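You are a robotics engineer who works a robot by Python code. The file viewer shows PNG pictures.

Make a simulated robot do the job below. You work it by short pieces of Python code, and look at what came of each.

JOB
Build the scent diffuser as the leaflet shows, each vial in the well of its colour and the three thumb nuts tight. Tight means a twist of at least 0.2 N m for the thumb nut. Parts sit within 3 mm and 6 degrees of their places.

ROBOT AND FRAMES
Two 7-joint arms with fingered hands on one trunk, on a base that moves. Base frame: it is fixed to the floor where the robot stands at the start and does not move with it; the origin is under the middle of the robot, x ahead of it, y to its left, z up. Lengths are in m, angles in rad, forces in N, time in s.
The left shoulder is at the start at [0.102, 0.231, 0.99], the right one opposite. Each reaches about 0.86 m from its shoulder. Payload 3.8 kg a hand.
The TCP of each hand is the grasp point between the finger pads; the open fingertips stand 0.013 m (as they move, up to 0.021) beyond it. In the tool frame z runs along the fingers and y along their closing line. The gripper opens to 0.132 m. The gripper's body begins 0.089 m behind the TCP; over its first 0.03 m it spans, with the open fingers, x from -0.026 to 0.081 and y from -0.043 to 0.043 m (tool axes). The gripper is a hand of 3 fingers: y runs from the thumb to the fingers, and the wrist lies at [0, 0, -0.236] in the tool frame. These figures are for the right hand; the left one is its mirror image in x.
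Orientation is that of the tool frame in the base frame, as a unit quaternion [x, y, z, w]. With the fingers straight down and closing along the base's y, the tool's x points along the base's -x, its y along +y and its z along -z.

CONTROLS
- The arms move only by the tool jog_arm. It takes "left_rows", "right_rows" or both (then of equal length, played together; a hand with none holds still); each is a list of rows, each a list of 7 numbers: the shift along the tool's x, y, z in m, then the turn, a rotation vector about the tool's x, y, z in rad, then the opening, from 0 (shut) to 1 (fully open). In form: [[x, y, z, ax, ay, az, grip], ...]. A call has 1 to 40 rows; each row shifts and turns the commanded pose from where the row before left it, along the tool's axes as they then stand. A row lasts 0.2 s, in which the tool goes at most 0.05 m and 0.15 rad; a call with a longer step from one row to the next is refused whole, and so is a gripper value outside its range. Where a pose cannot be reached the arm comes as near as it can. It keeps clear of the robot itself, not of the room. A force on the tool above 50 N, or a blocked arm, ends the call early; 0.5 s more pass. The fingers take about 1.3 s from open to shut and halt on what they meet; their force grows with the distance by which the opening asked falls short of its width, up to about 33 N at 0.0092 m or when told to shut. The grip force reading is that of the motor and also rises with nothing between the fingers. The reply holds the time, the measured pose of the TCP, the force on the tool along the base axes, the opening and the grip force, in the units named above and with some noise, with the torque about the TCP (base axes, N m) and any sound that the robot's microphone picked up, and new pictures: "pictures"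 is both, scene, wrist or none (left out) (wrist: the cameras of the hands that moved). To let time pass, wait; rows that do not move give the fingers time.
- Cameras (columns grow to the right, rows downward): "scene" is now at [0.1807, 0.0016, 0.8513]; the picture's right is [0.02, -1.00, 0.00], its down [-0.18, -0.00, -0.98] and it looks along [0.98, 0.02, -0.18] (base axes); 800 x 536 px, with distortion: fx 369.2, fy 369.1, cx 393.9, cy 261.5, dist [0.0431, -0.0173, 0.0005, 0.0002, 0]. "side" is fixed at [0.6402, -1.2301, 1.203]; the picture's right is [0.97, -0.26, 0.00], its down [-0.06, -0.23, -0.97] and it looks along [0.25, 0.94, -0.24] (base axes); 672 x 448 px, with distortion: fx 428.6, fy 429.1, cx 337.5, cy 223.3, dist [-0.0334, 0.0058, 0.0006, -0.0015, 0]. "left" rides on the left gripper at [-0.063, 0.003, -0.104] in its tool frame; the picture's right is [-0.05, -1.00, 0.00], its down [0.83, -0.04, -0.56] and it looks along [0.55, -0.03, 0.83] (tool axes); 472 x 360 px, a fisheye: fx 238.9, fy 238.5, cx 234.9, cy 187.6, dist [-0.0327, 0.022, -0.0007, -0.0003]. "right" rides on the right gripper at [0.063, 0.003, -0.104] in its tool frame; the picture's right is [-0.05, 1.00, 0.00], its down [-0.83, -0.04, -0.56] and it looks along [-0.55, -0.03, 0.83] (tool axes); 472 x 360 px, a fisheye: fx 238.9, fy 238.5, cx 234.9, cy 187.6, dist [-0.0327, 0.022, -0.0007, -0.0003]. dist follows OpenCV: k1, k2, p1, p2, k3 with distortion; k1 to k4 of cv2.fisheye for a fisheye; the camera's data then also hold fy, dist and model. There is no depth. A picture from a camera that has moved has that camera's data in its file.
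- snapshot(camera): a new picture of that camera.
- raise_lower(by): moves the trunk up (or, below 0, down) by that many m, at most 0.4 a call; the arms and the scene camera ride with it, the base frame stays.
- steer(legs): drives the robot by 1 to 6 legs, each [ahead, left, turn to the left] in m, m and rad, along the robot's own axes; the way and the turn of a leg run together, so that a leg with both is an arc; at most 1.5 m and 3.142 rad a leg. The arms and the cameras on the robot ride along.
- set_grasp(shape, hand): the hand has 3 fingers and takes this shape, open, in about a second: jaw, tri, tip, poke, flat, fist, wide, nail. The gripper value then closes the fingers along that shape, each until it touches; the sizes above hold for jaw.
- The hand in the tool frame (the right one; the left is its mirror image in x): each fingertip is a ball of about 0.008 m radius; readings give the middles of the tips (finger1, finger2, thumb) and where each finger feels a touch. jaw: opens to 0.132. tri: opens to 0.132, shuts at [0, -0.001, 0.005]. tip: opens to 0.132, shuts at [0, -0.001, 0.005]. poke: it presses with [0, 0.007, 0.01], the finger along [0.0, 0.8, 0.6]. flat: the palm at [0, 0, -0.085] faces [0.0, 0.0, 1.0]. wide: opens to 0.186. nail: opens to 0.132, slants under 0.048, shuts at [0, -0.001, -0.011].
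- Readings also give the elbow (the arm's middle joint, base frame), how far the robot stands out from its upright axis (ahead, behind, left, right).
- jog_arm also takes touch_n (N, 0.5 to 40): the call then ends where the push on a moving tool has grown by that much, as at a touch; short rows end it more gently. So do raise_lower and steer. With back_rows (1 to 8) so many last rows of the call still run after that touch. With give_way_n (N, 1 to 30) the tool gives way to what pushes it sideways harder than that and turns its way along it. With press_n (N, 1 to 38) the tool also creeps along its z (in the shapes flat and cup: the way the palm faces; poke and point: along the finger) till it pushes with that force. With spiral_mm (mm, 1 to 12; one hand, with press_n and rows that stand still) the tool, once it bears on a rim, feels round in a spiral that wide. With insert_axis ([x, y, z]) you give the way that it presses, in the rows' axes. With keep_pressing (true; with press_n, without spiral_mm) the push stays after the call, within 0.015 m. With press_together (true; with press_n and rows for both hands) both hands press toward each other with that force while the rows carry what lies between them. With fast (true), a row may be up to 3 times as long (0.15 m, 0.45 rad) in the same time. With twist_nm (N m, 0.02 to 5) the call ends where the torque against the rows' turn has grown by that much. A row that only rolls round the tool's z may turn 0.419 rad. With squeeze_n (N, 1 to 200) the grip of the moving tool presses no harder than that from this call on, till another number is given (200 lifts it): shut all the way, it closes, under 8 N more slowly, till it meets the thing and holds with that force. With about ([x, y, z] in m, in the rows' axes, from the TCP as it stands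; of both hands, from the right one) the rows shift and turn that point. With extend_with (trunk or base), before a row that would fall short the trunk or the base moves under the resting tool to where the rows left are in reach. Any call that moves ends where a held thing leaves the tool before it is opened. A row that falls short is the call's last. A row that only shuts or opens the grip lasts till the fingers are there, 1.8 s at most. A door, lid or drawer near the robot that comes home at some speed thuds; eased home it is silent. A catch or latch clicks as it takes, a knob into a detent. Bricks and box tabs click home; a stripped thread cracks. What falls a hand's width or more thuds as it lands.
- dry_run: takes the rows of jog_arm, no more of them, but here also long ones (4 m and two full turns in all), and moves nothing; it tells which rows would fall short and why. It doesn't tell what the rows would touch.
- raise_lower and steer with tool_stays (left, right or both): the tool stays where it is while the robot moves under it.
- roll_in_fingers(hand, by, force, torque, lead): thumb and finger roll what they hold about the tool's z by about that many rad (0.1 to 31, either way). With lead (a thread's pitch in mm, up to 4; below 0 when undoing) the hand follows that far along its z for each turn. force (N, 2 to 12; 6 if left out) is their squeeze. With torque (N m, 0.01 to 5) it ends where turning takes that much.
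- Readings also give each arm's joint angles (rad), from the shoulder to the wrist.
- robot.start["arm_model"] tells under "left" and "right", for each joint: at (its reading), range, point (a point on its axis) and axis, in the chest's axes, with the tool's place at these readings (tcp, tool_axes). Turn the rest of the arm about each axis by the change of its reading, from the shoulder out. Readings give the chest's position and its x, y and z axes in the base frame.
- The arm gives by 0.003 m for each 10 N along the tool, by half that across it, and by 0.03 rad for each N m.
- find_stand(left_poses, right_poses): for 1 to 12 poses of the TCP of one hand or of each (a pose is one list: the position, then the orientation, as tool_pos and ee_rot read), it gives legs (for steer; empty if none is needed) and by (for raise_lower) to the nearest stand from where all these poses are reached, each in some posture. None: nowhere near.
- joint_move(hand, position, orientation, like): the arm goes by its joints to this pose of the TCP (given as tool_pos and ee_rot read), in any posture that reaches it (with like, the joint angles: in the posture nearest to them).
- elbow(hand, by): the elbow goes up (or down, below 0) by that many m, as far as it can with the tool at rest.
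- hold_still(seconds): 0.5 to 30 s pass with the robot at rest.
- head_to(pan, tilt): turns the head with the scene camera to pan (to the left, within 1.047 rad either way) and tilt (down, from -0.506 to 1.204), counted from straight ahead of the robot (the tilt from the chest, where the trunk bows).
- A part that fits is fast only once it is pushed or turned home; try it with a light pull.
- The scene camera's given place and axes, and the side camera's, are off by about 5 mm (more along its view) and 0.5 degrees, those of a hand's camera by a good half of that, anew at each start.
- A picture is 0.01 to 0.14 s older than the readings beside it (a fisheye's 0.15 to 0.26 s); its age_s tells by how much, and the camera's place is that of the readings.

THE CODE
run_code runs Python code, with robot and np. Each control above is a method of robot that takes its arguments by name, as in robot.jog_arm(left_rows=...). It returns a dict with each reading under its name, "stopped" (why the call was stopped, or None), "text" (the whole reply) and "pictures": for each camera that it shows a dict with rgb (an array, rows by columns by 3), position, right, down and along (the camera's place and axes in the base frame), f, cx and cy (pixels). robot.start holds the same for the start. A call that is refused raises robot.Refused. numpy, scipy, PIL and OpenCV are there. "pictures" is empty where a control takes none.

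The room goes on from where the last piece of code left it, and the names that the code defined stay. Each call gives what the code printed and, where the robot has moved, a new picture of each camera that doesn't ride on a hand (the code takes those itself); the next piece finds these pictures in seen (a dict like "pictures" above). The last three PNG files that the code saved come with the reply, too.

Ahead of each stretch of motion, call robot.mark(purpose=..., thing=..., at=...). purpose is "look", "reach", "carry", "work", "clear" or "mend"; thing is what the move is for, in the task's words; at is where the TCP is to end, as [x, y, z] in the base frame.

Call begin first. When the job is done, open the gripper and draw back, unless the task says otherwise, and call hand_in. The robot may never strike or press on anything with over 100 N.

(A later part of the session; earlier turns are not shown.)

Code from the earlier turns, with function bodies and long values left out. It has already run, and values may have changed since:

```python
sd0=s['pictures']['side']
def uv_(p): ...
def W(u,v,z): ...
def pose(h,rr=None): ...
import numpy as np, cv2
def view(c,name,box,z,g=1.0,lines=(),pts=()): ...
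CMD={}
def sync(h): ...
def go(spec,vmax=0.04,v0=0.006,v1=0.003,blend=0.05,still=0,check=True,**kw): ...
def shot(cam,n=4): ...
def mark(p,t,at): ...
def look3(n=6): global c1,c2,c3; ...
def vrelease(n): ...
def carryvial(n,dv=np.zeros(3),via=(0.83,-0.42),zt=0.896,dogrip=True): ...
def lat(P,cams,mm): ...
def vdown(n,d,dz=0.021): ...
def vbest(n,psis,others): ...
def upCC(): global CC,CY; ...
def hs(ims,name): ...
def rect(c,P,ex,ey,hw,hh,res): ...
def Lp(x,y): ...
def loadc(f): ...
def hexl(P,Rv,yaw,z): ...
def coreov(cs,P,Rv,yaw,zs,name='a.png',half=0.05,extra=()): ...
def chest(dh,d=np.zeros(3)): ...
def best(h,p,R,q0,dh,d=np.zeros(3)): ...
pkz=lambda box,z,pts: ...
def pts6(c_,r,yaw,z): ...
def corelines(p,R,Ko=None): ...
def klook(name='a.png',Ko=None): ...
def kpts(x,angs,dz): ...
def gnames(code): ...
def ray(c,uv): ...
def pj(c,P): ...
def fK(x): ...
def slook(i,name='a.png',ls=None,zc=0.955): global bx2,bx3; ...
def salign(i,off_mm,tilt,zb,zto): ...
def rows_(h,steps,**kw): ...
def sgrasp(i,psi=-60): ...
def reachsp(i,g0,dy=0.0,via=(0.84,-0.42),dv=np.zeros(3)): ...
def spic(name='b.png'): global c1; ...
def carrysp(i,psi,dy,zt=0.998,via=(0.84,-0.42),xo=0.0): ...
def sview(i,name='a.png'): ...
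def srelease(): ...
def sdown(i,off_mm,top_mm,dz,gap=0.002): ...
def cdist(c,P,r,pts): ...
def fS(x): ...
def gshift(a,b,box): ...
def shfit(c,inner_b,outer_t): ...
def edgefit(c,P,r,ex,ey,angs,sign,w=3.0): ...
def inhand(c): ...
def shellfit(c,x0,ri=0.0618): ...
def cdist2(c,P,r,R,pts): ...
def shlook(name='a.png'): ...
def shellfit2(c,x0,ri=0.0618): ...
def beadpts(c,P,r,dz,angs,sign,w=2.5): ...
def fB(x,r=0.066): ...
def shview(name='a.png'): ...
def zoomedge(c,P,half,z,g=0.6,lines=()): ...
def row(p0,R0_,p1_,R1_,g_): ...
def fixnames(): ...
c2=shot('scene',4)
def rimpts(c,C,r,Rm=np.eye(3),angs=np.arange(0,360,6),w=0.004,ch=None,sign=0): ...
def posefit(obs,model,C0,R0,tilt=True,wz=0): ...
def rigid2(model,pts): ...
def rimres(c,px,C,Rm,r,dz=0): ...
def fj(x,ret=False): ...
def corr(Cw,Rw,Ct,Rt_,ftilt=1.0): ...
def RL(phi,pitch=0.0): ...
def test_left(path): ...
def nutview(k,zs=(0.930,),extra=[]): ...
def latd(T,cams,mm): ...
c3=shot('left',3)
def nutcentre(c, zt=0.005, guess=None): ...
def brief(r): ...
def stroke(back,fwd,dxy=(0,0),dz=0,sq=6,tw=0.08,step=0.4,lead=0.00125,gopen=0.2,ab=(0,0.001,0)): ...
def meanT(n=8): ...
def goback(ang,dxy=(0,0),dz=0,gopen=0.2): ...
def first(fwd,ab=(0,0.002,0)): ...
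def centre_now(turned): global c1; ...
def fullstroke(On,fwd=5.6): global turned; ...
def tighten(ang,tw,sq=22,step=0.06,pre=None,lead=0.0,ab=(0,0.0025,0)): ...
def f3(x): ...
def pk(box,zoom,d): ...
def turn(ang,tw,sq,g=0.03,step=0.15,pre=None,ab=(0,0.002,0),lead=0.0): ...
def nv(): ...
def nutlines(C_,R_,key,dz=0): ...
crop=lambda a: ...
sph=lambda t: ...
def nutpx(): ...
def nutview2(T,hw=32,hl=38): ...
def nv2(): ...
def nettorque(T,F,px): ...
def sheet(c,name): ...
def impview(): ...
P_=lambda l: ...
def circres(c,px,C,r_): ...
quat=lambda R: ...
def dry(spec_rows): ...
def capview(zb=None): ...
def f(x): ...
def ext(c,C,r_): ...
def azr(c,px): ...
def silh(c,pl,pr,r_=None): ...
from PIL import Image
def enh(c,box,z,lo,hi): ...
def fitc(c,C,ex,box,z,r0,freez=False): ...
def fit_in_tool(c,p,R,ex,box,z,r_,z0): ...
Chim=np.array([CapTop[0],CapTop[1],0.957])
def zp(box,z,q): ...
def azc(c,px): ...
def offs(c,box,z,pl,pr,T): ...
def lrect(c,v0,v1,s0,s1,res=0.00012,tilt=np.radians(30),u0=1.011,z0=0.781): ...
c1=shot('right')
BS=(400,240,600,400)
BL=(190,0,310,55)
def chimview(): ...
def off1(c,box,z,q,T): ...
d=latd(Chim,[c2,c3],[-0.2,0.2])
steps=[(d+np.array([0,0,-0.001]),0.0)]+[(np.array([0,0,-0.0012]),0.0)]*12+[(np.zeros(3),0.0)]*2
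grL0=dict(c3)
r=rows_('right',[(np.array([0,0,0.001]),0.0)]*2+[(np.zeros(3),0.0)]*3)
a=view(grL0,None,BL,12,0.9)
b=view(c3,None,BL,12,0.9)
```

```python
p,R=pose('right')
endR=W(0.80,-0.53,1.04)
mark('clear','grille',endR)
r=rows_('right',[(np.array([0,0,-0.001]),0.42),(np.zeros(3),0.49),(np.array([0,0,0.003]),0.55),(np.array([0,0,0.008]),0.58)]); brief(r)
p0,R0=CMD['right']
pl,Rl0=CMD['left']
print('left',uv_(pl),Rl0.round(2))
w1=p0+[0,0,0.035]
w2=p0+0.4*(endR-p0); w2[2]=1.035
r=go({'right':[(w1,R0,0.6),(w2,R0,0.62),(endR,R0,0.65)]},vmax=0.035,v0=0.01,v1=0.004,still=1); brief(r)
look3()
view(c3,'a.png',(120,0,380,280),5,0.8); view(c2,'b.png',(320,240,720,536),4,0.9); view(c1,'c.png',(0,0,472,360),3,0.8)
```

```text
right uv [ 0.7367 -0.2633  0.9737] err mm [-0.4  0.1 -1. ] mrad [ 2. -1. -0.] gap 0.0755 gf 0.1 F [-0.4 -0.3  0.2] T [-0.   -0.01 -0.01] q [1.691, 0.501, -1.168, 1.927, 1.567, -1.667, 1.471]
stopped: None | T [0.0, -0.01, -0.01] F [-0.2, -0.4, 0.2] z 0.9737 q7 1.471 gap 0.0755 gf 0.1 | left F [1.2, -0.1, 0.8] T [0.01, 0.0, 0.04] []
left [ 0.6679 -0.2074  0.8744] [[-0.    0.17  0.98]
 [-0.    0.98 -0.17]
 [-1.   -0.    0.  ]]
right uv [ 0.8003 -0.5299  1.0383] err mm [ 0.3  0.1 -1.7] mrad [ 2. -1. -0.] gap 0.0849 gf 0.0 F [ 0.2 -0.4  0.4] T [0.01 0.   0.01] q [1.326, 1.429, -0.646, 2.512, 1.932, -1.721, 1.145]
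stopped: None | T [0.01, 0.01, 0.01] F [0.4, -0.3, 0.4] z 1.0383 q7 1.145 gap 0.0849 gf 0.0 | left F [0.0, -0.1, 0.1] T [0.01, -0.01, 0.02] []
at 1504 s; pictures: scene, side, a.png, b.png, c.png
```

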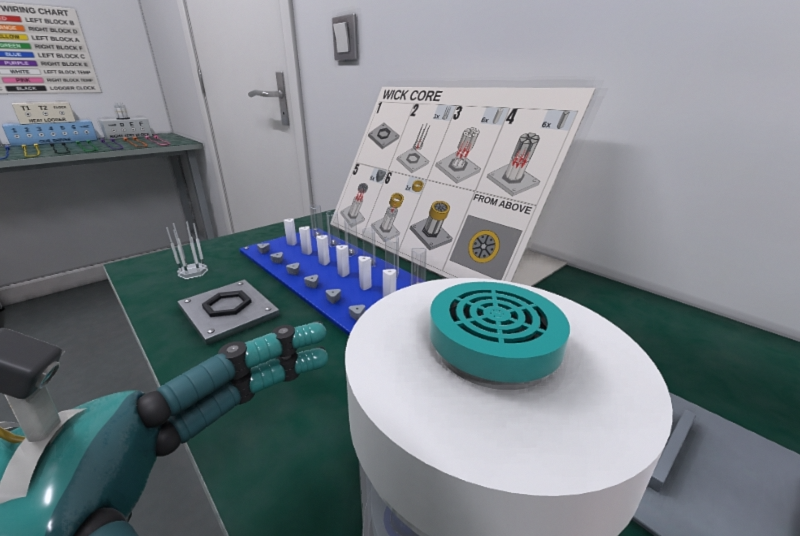

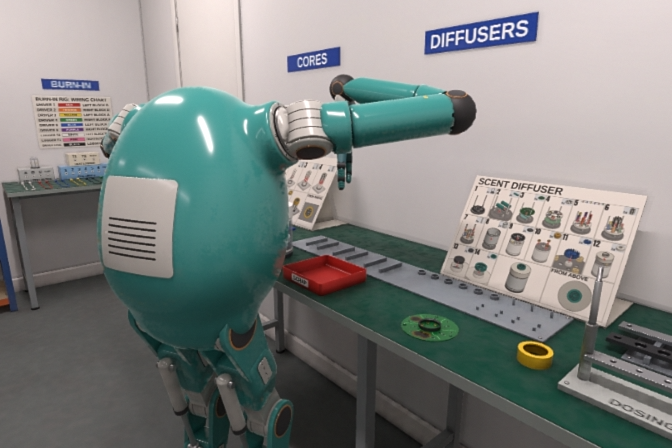

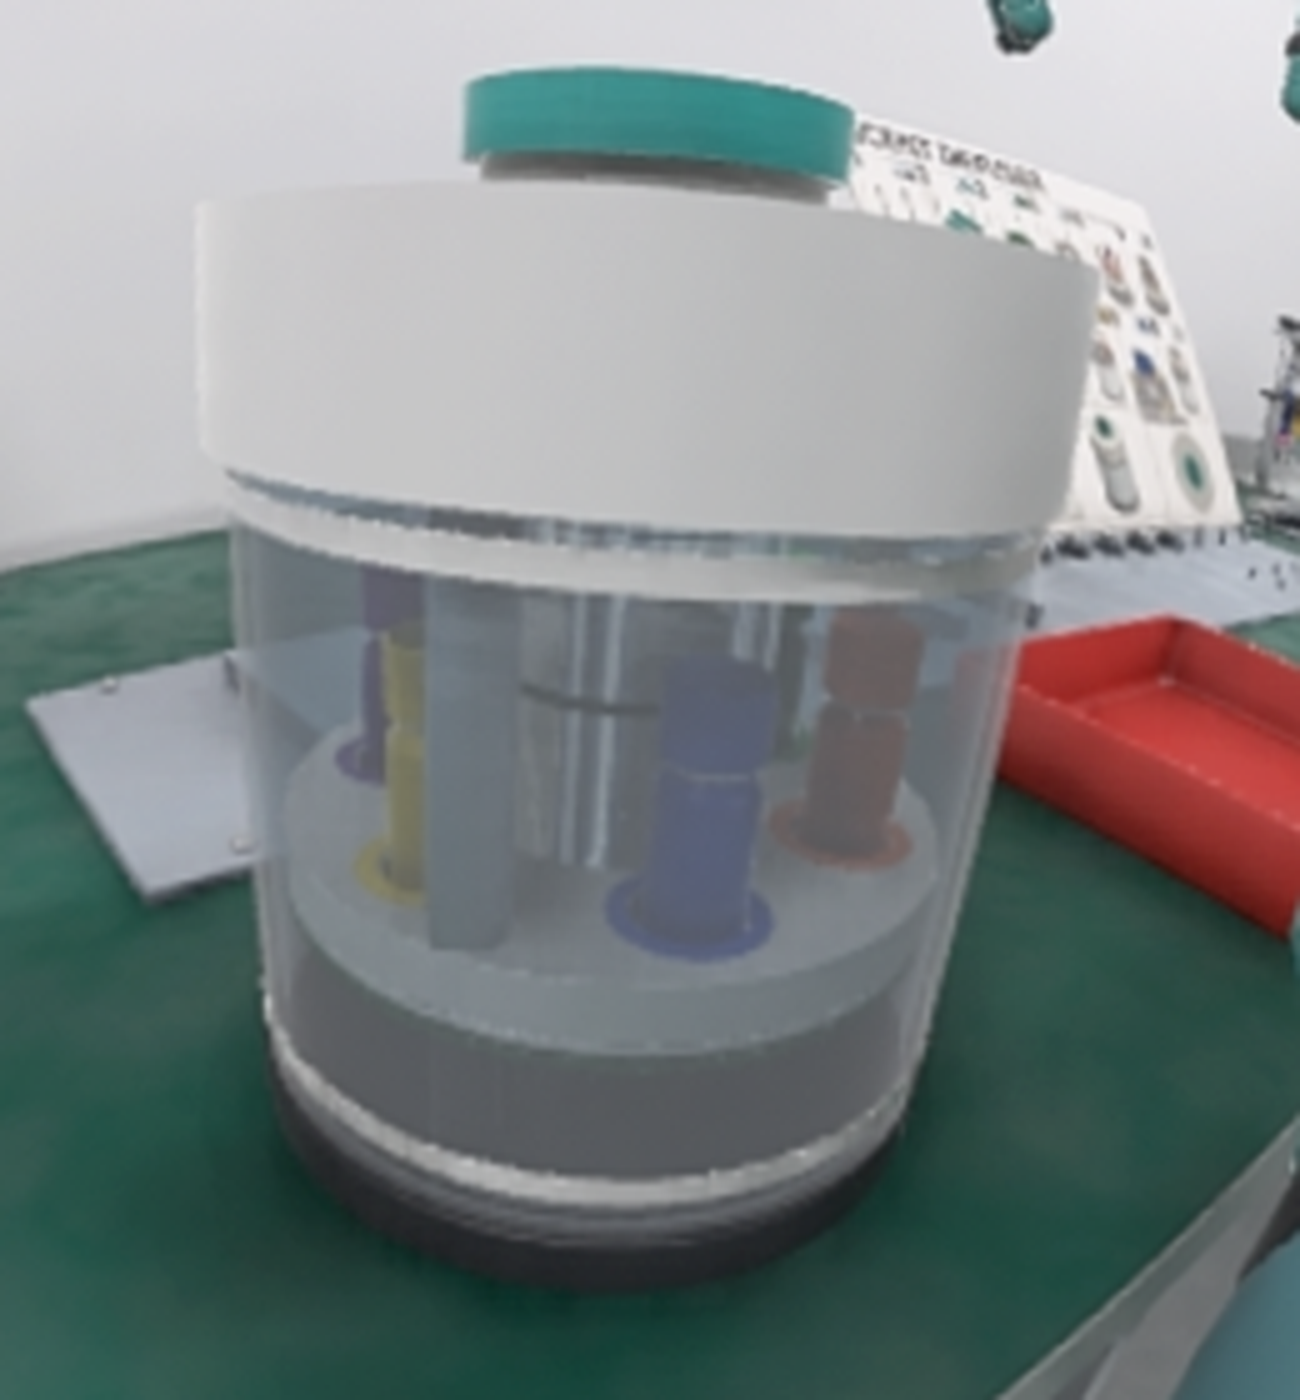

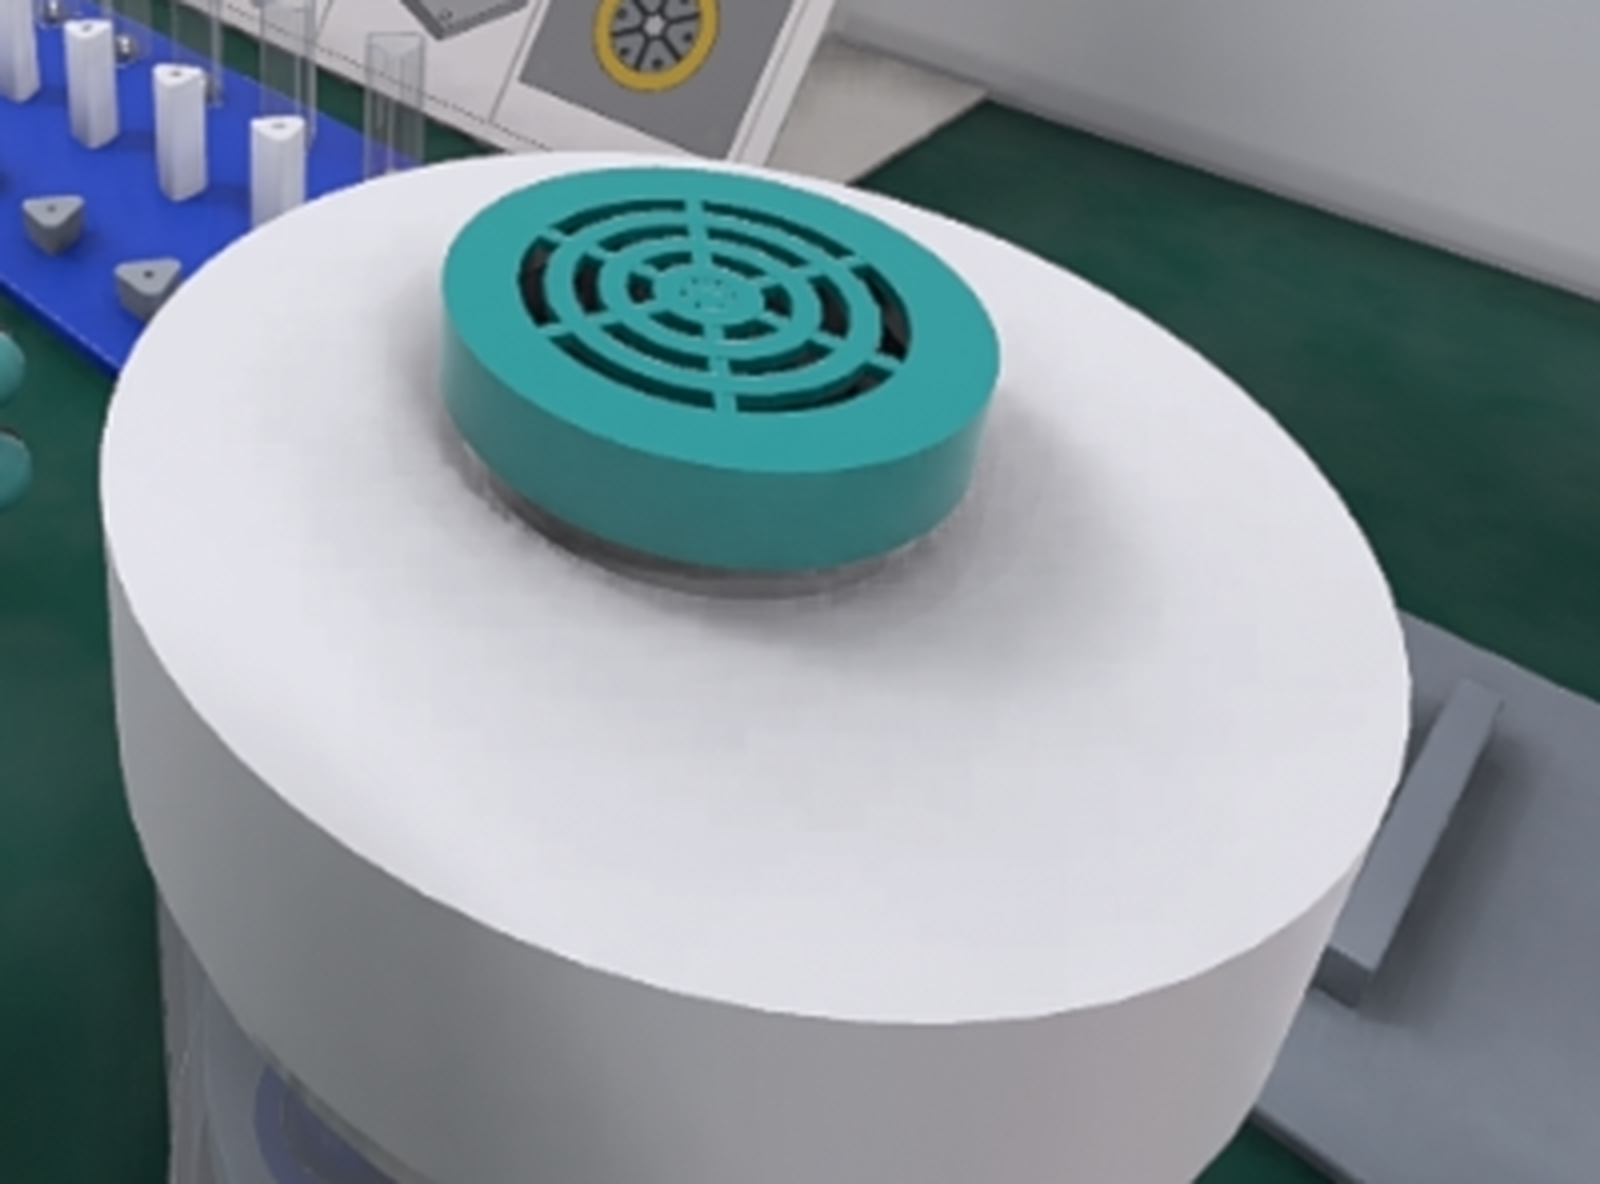

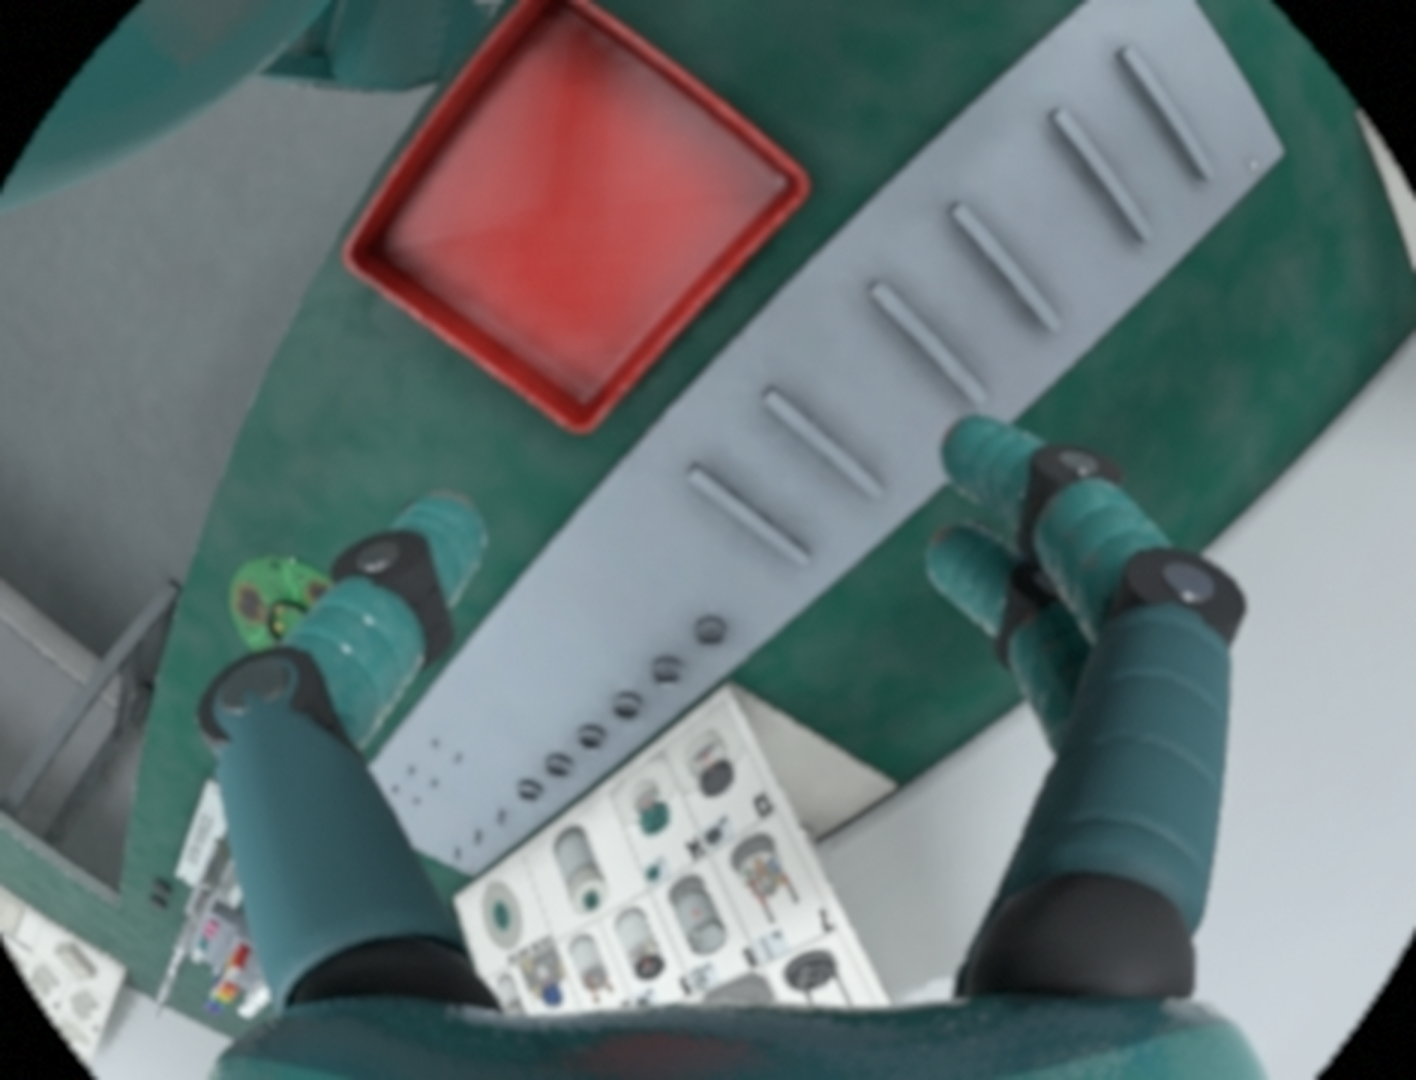

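```python
sync('left'); pl,Rl0=CMD['left']
endL=pl-Rl0[:,2]*0.09+np.array([0,0,0.02])
rows=[list(map(float,Rl0.T@(endL-pl)))+[0,0,0,0.88]]
dr=robot.dry_run(left_rows=rows); print(dr['text'][:600])
```

```text
every row is in reach
left fingertips at the last pose, as now bent (base frame): [[0.614, 0.203, 0.907], [0.614, 0.202, 0.883], [0.582, 0.026, 0.896]]
at 1504 s; pictures: scene, side
```

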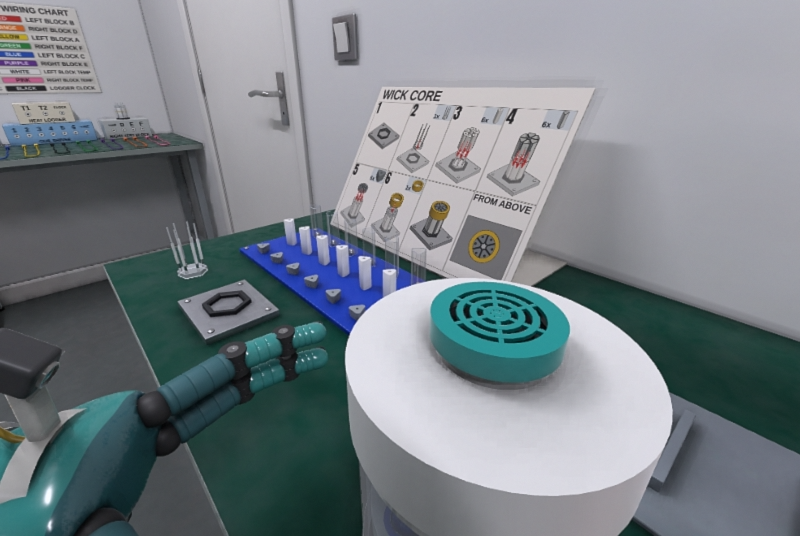

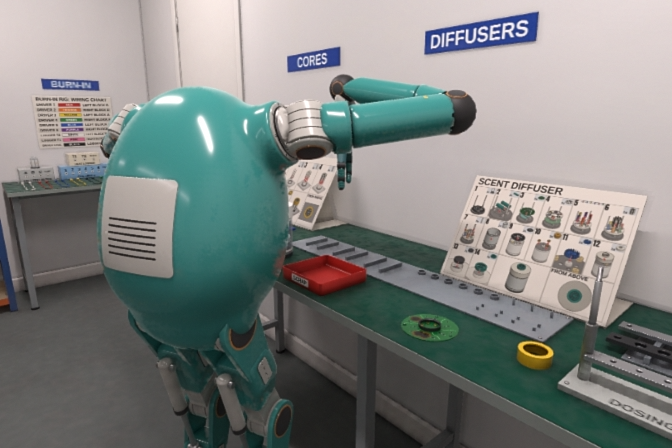

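```python
mark('clear','scent diffuser',endL)
r=go({'left':[(endL,Rl0,0.88)]},vmax=0.025,v0=0.008,v1=0.004,still=2); brief(r)
cL=shot('left'); sdE=shot('side')
view(cL,'a.png',(100,0,400,260),5,0.8)
a=view(sd0,None,(270,150,672,400),3,0.9); b=view(sdE,None,(270,150,672,400),3,0.9)
Image.fromarray(np.vstack([a,b])).save('b.png')
```

```text
left uv [ 0.5939 -0.1539  0.8949] err mm [-0.5  0.9 -0.7] mrad [ 1.  2. -0.] gap 0.1657 gf 0.0 F [ 0.   0.5 -0.1] T [-0.   -0.01 -0.02] q [1.023, 1.522, -2.147, 2.142, 0.925, 1.079, 1.307]
stopped: None | T [0.02, 0.0, -0.02] F [-0.1, 0.0, 0.2] z 1.0381 q7 1.143 gap 0.0849 gf 0.1 | left F [-0.2, 0.5, -0.1] T [0.0, -0.01, -0.02] []
at 1505 s; pictures: scene, side, a.png, b.png
```

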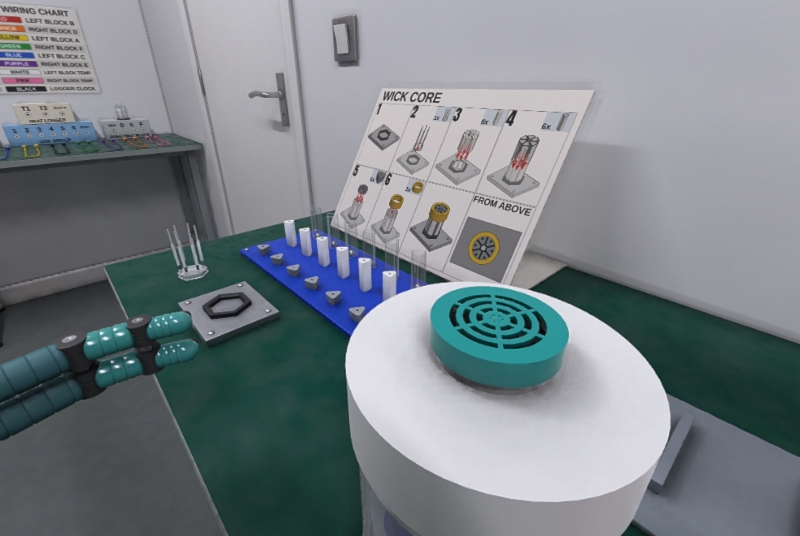

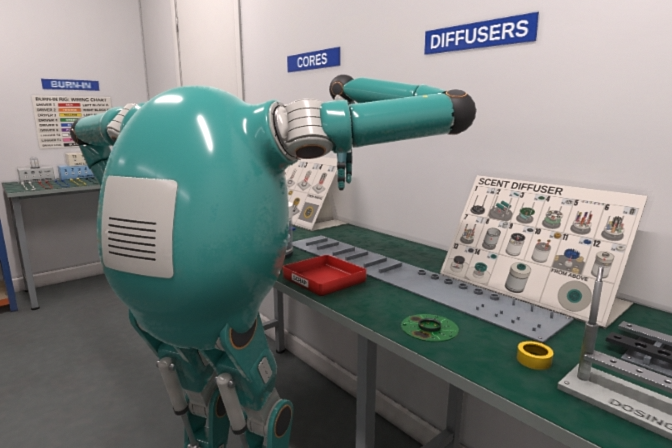

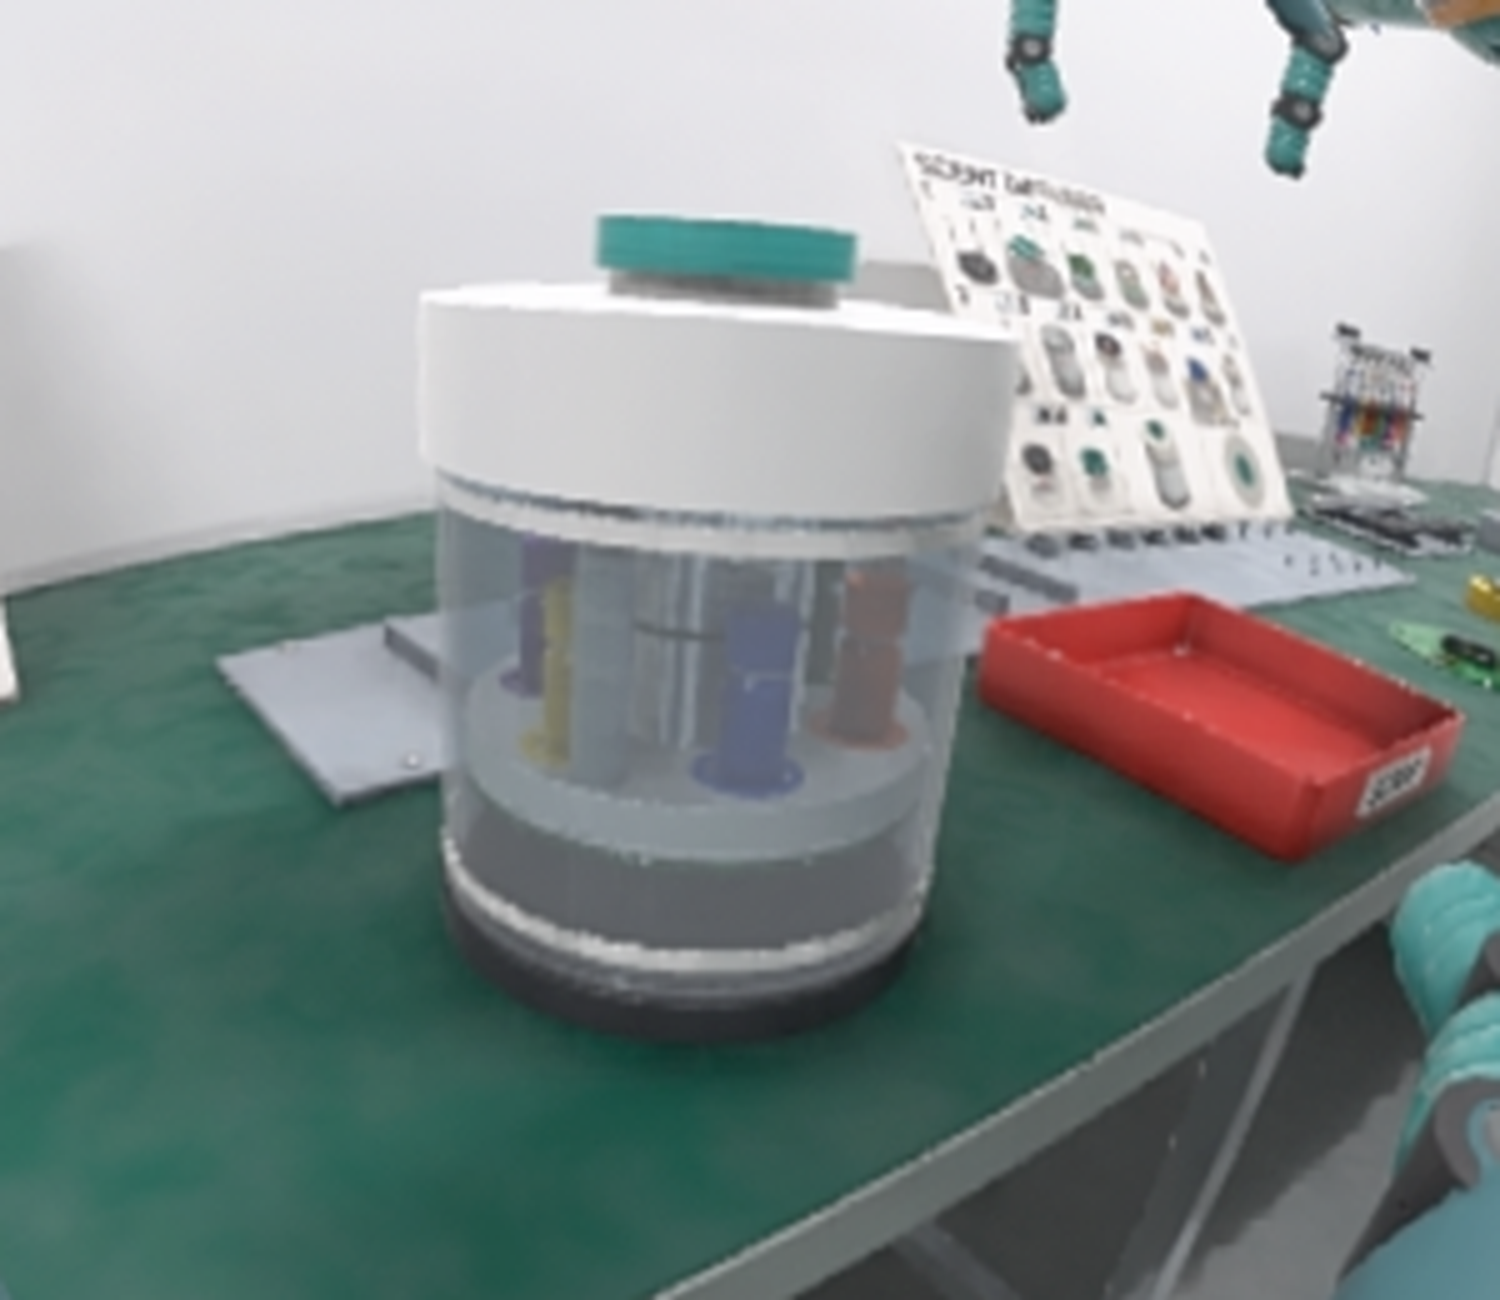

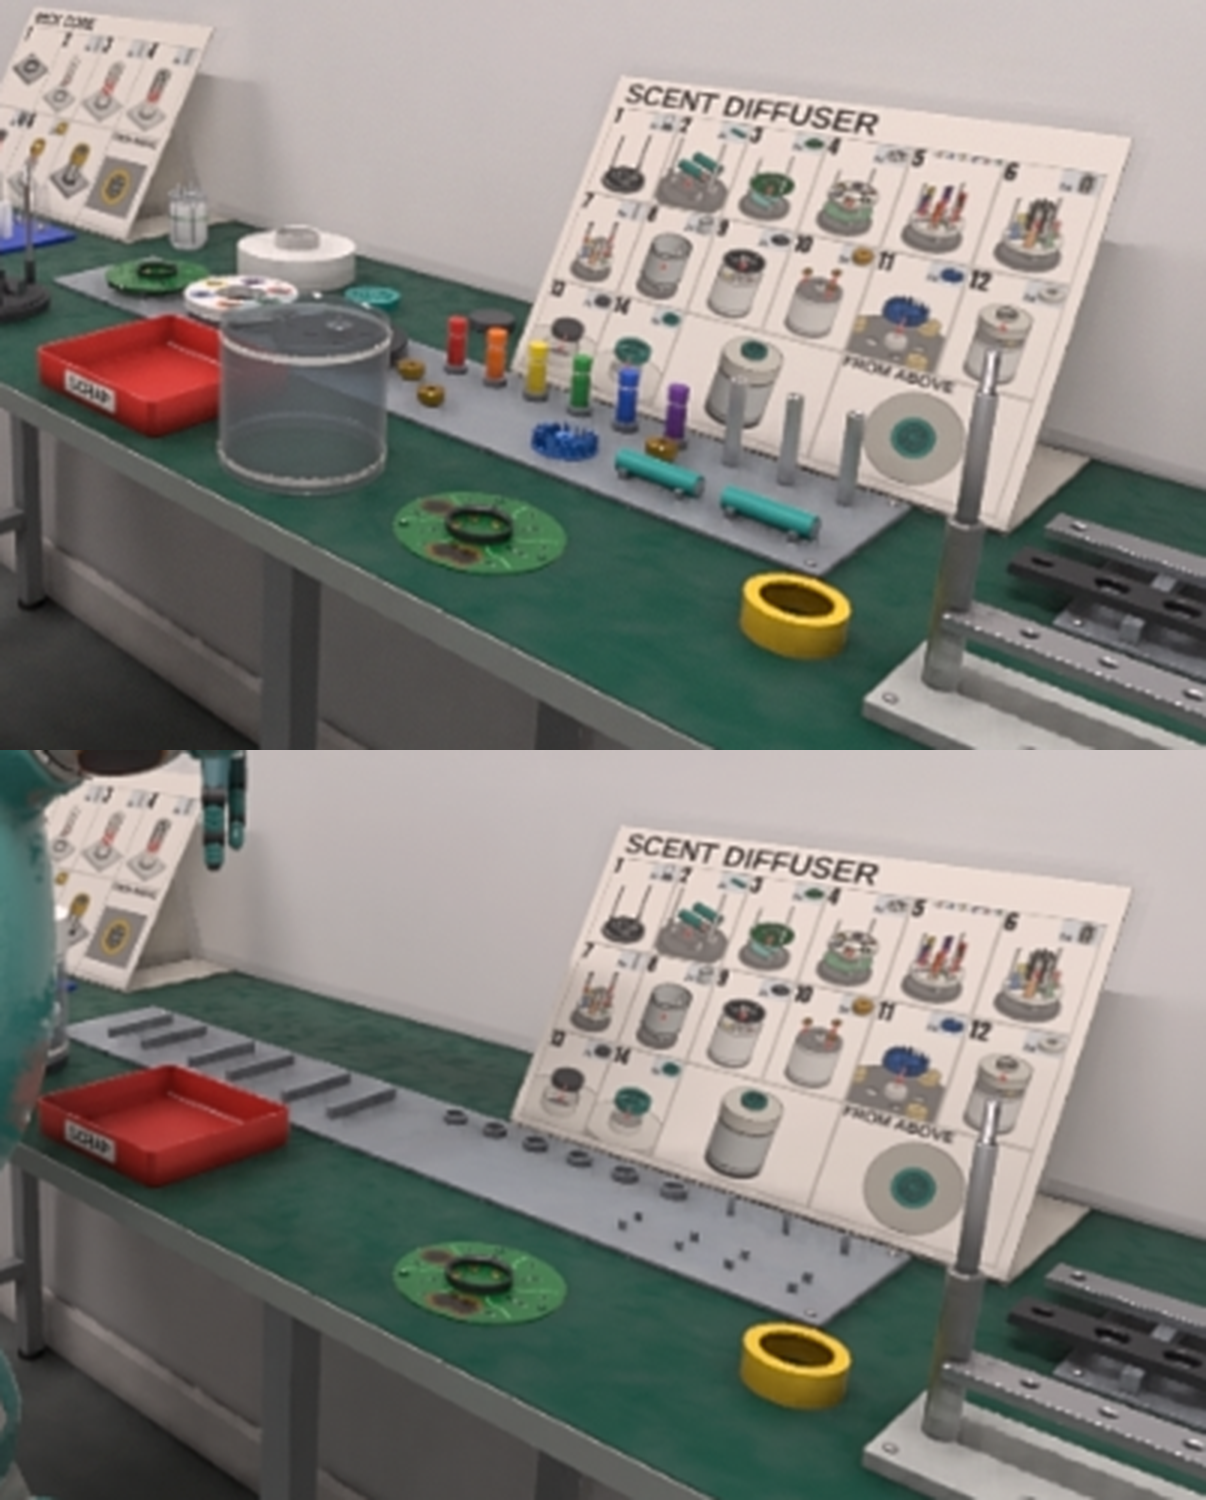

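Request:
hand_in()

```text
Handed in.
```

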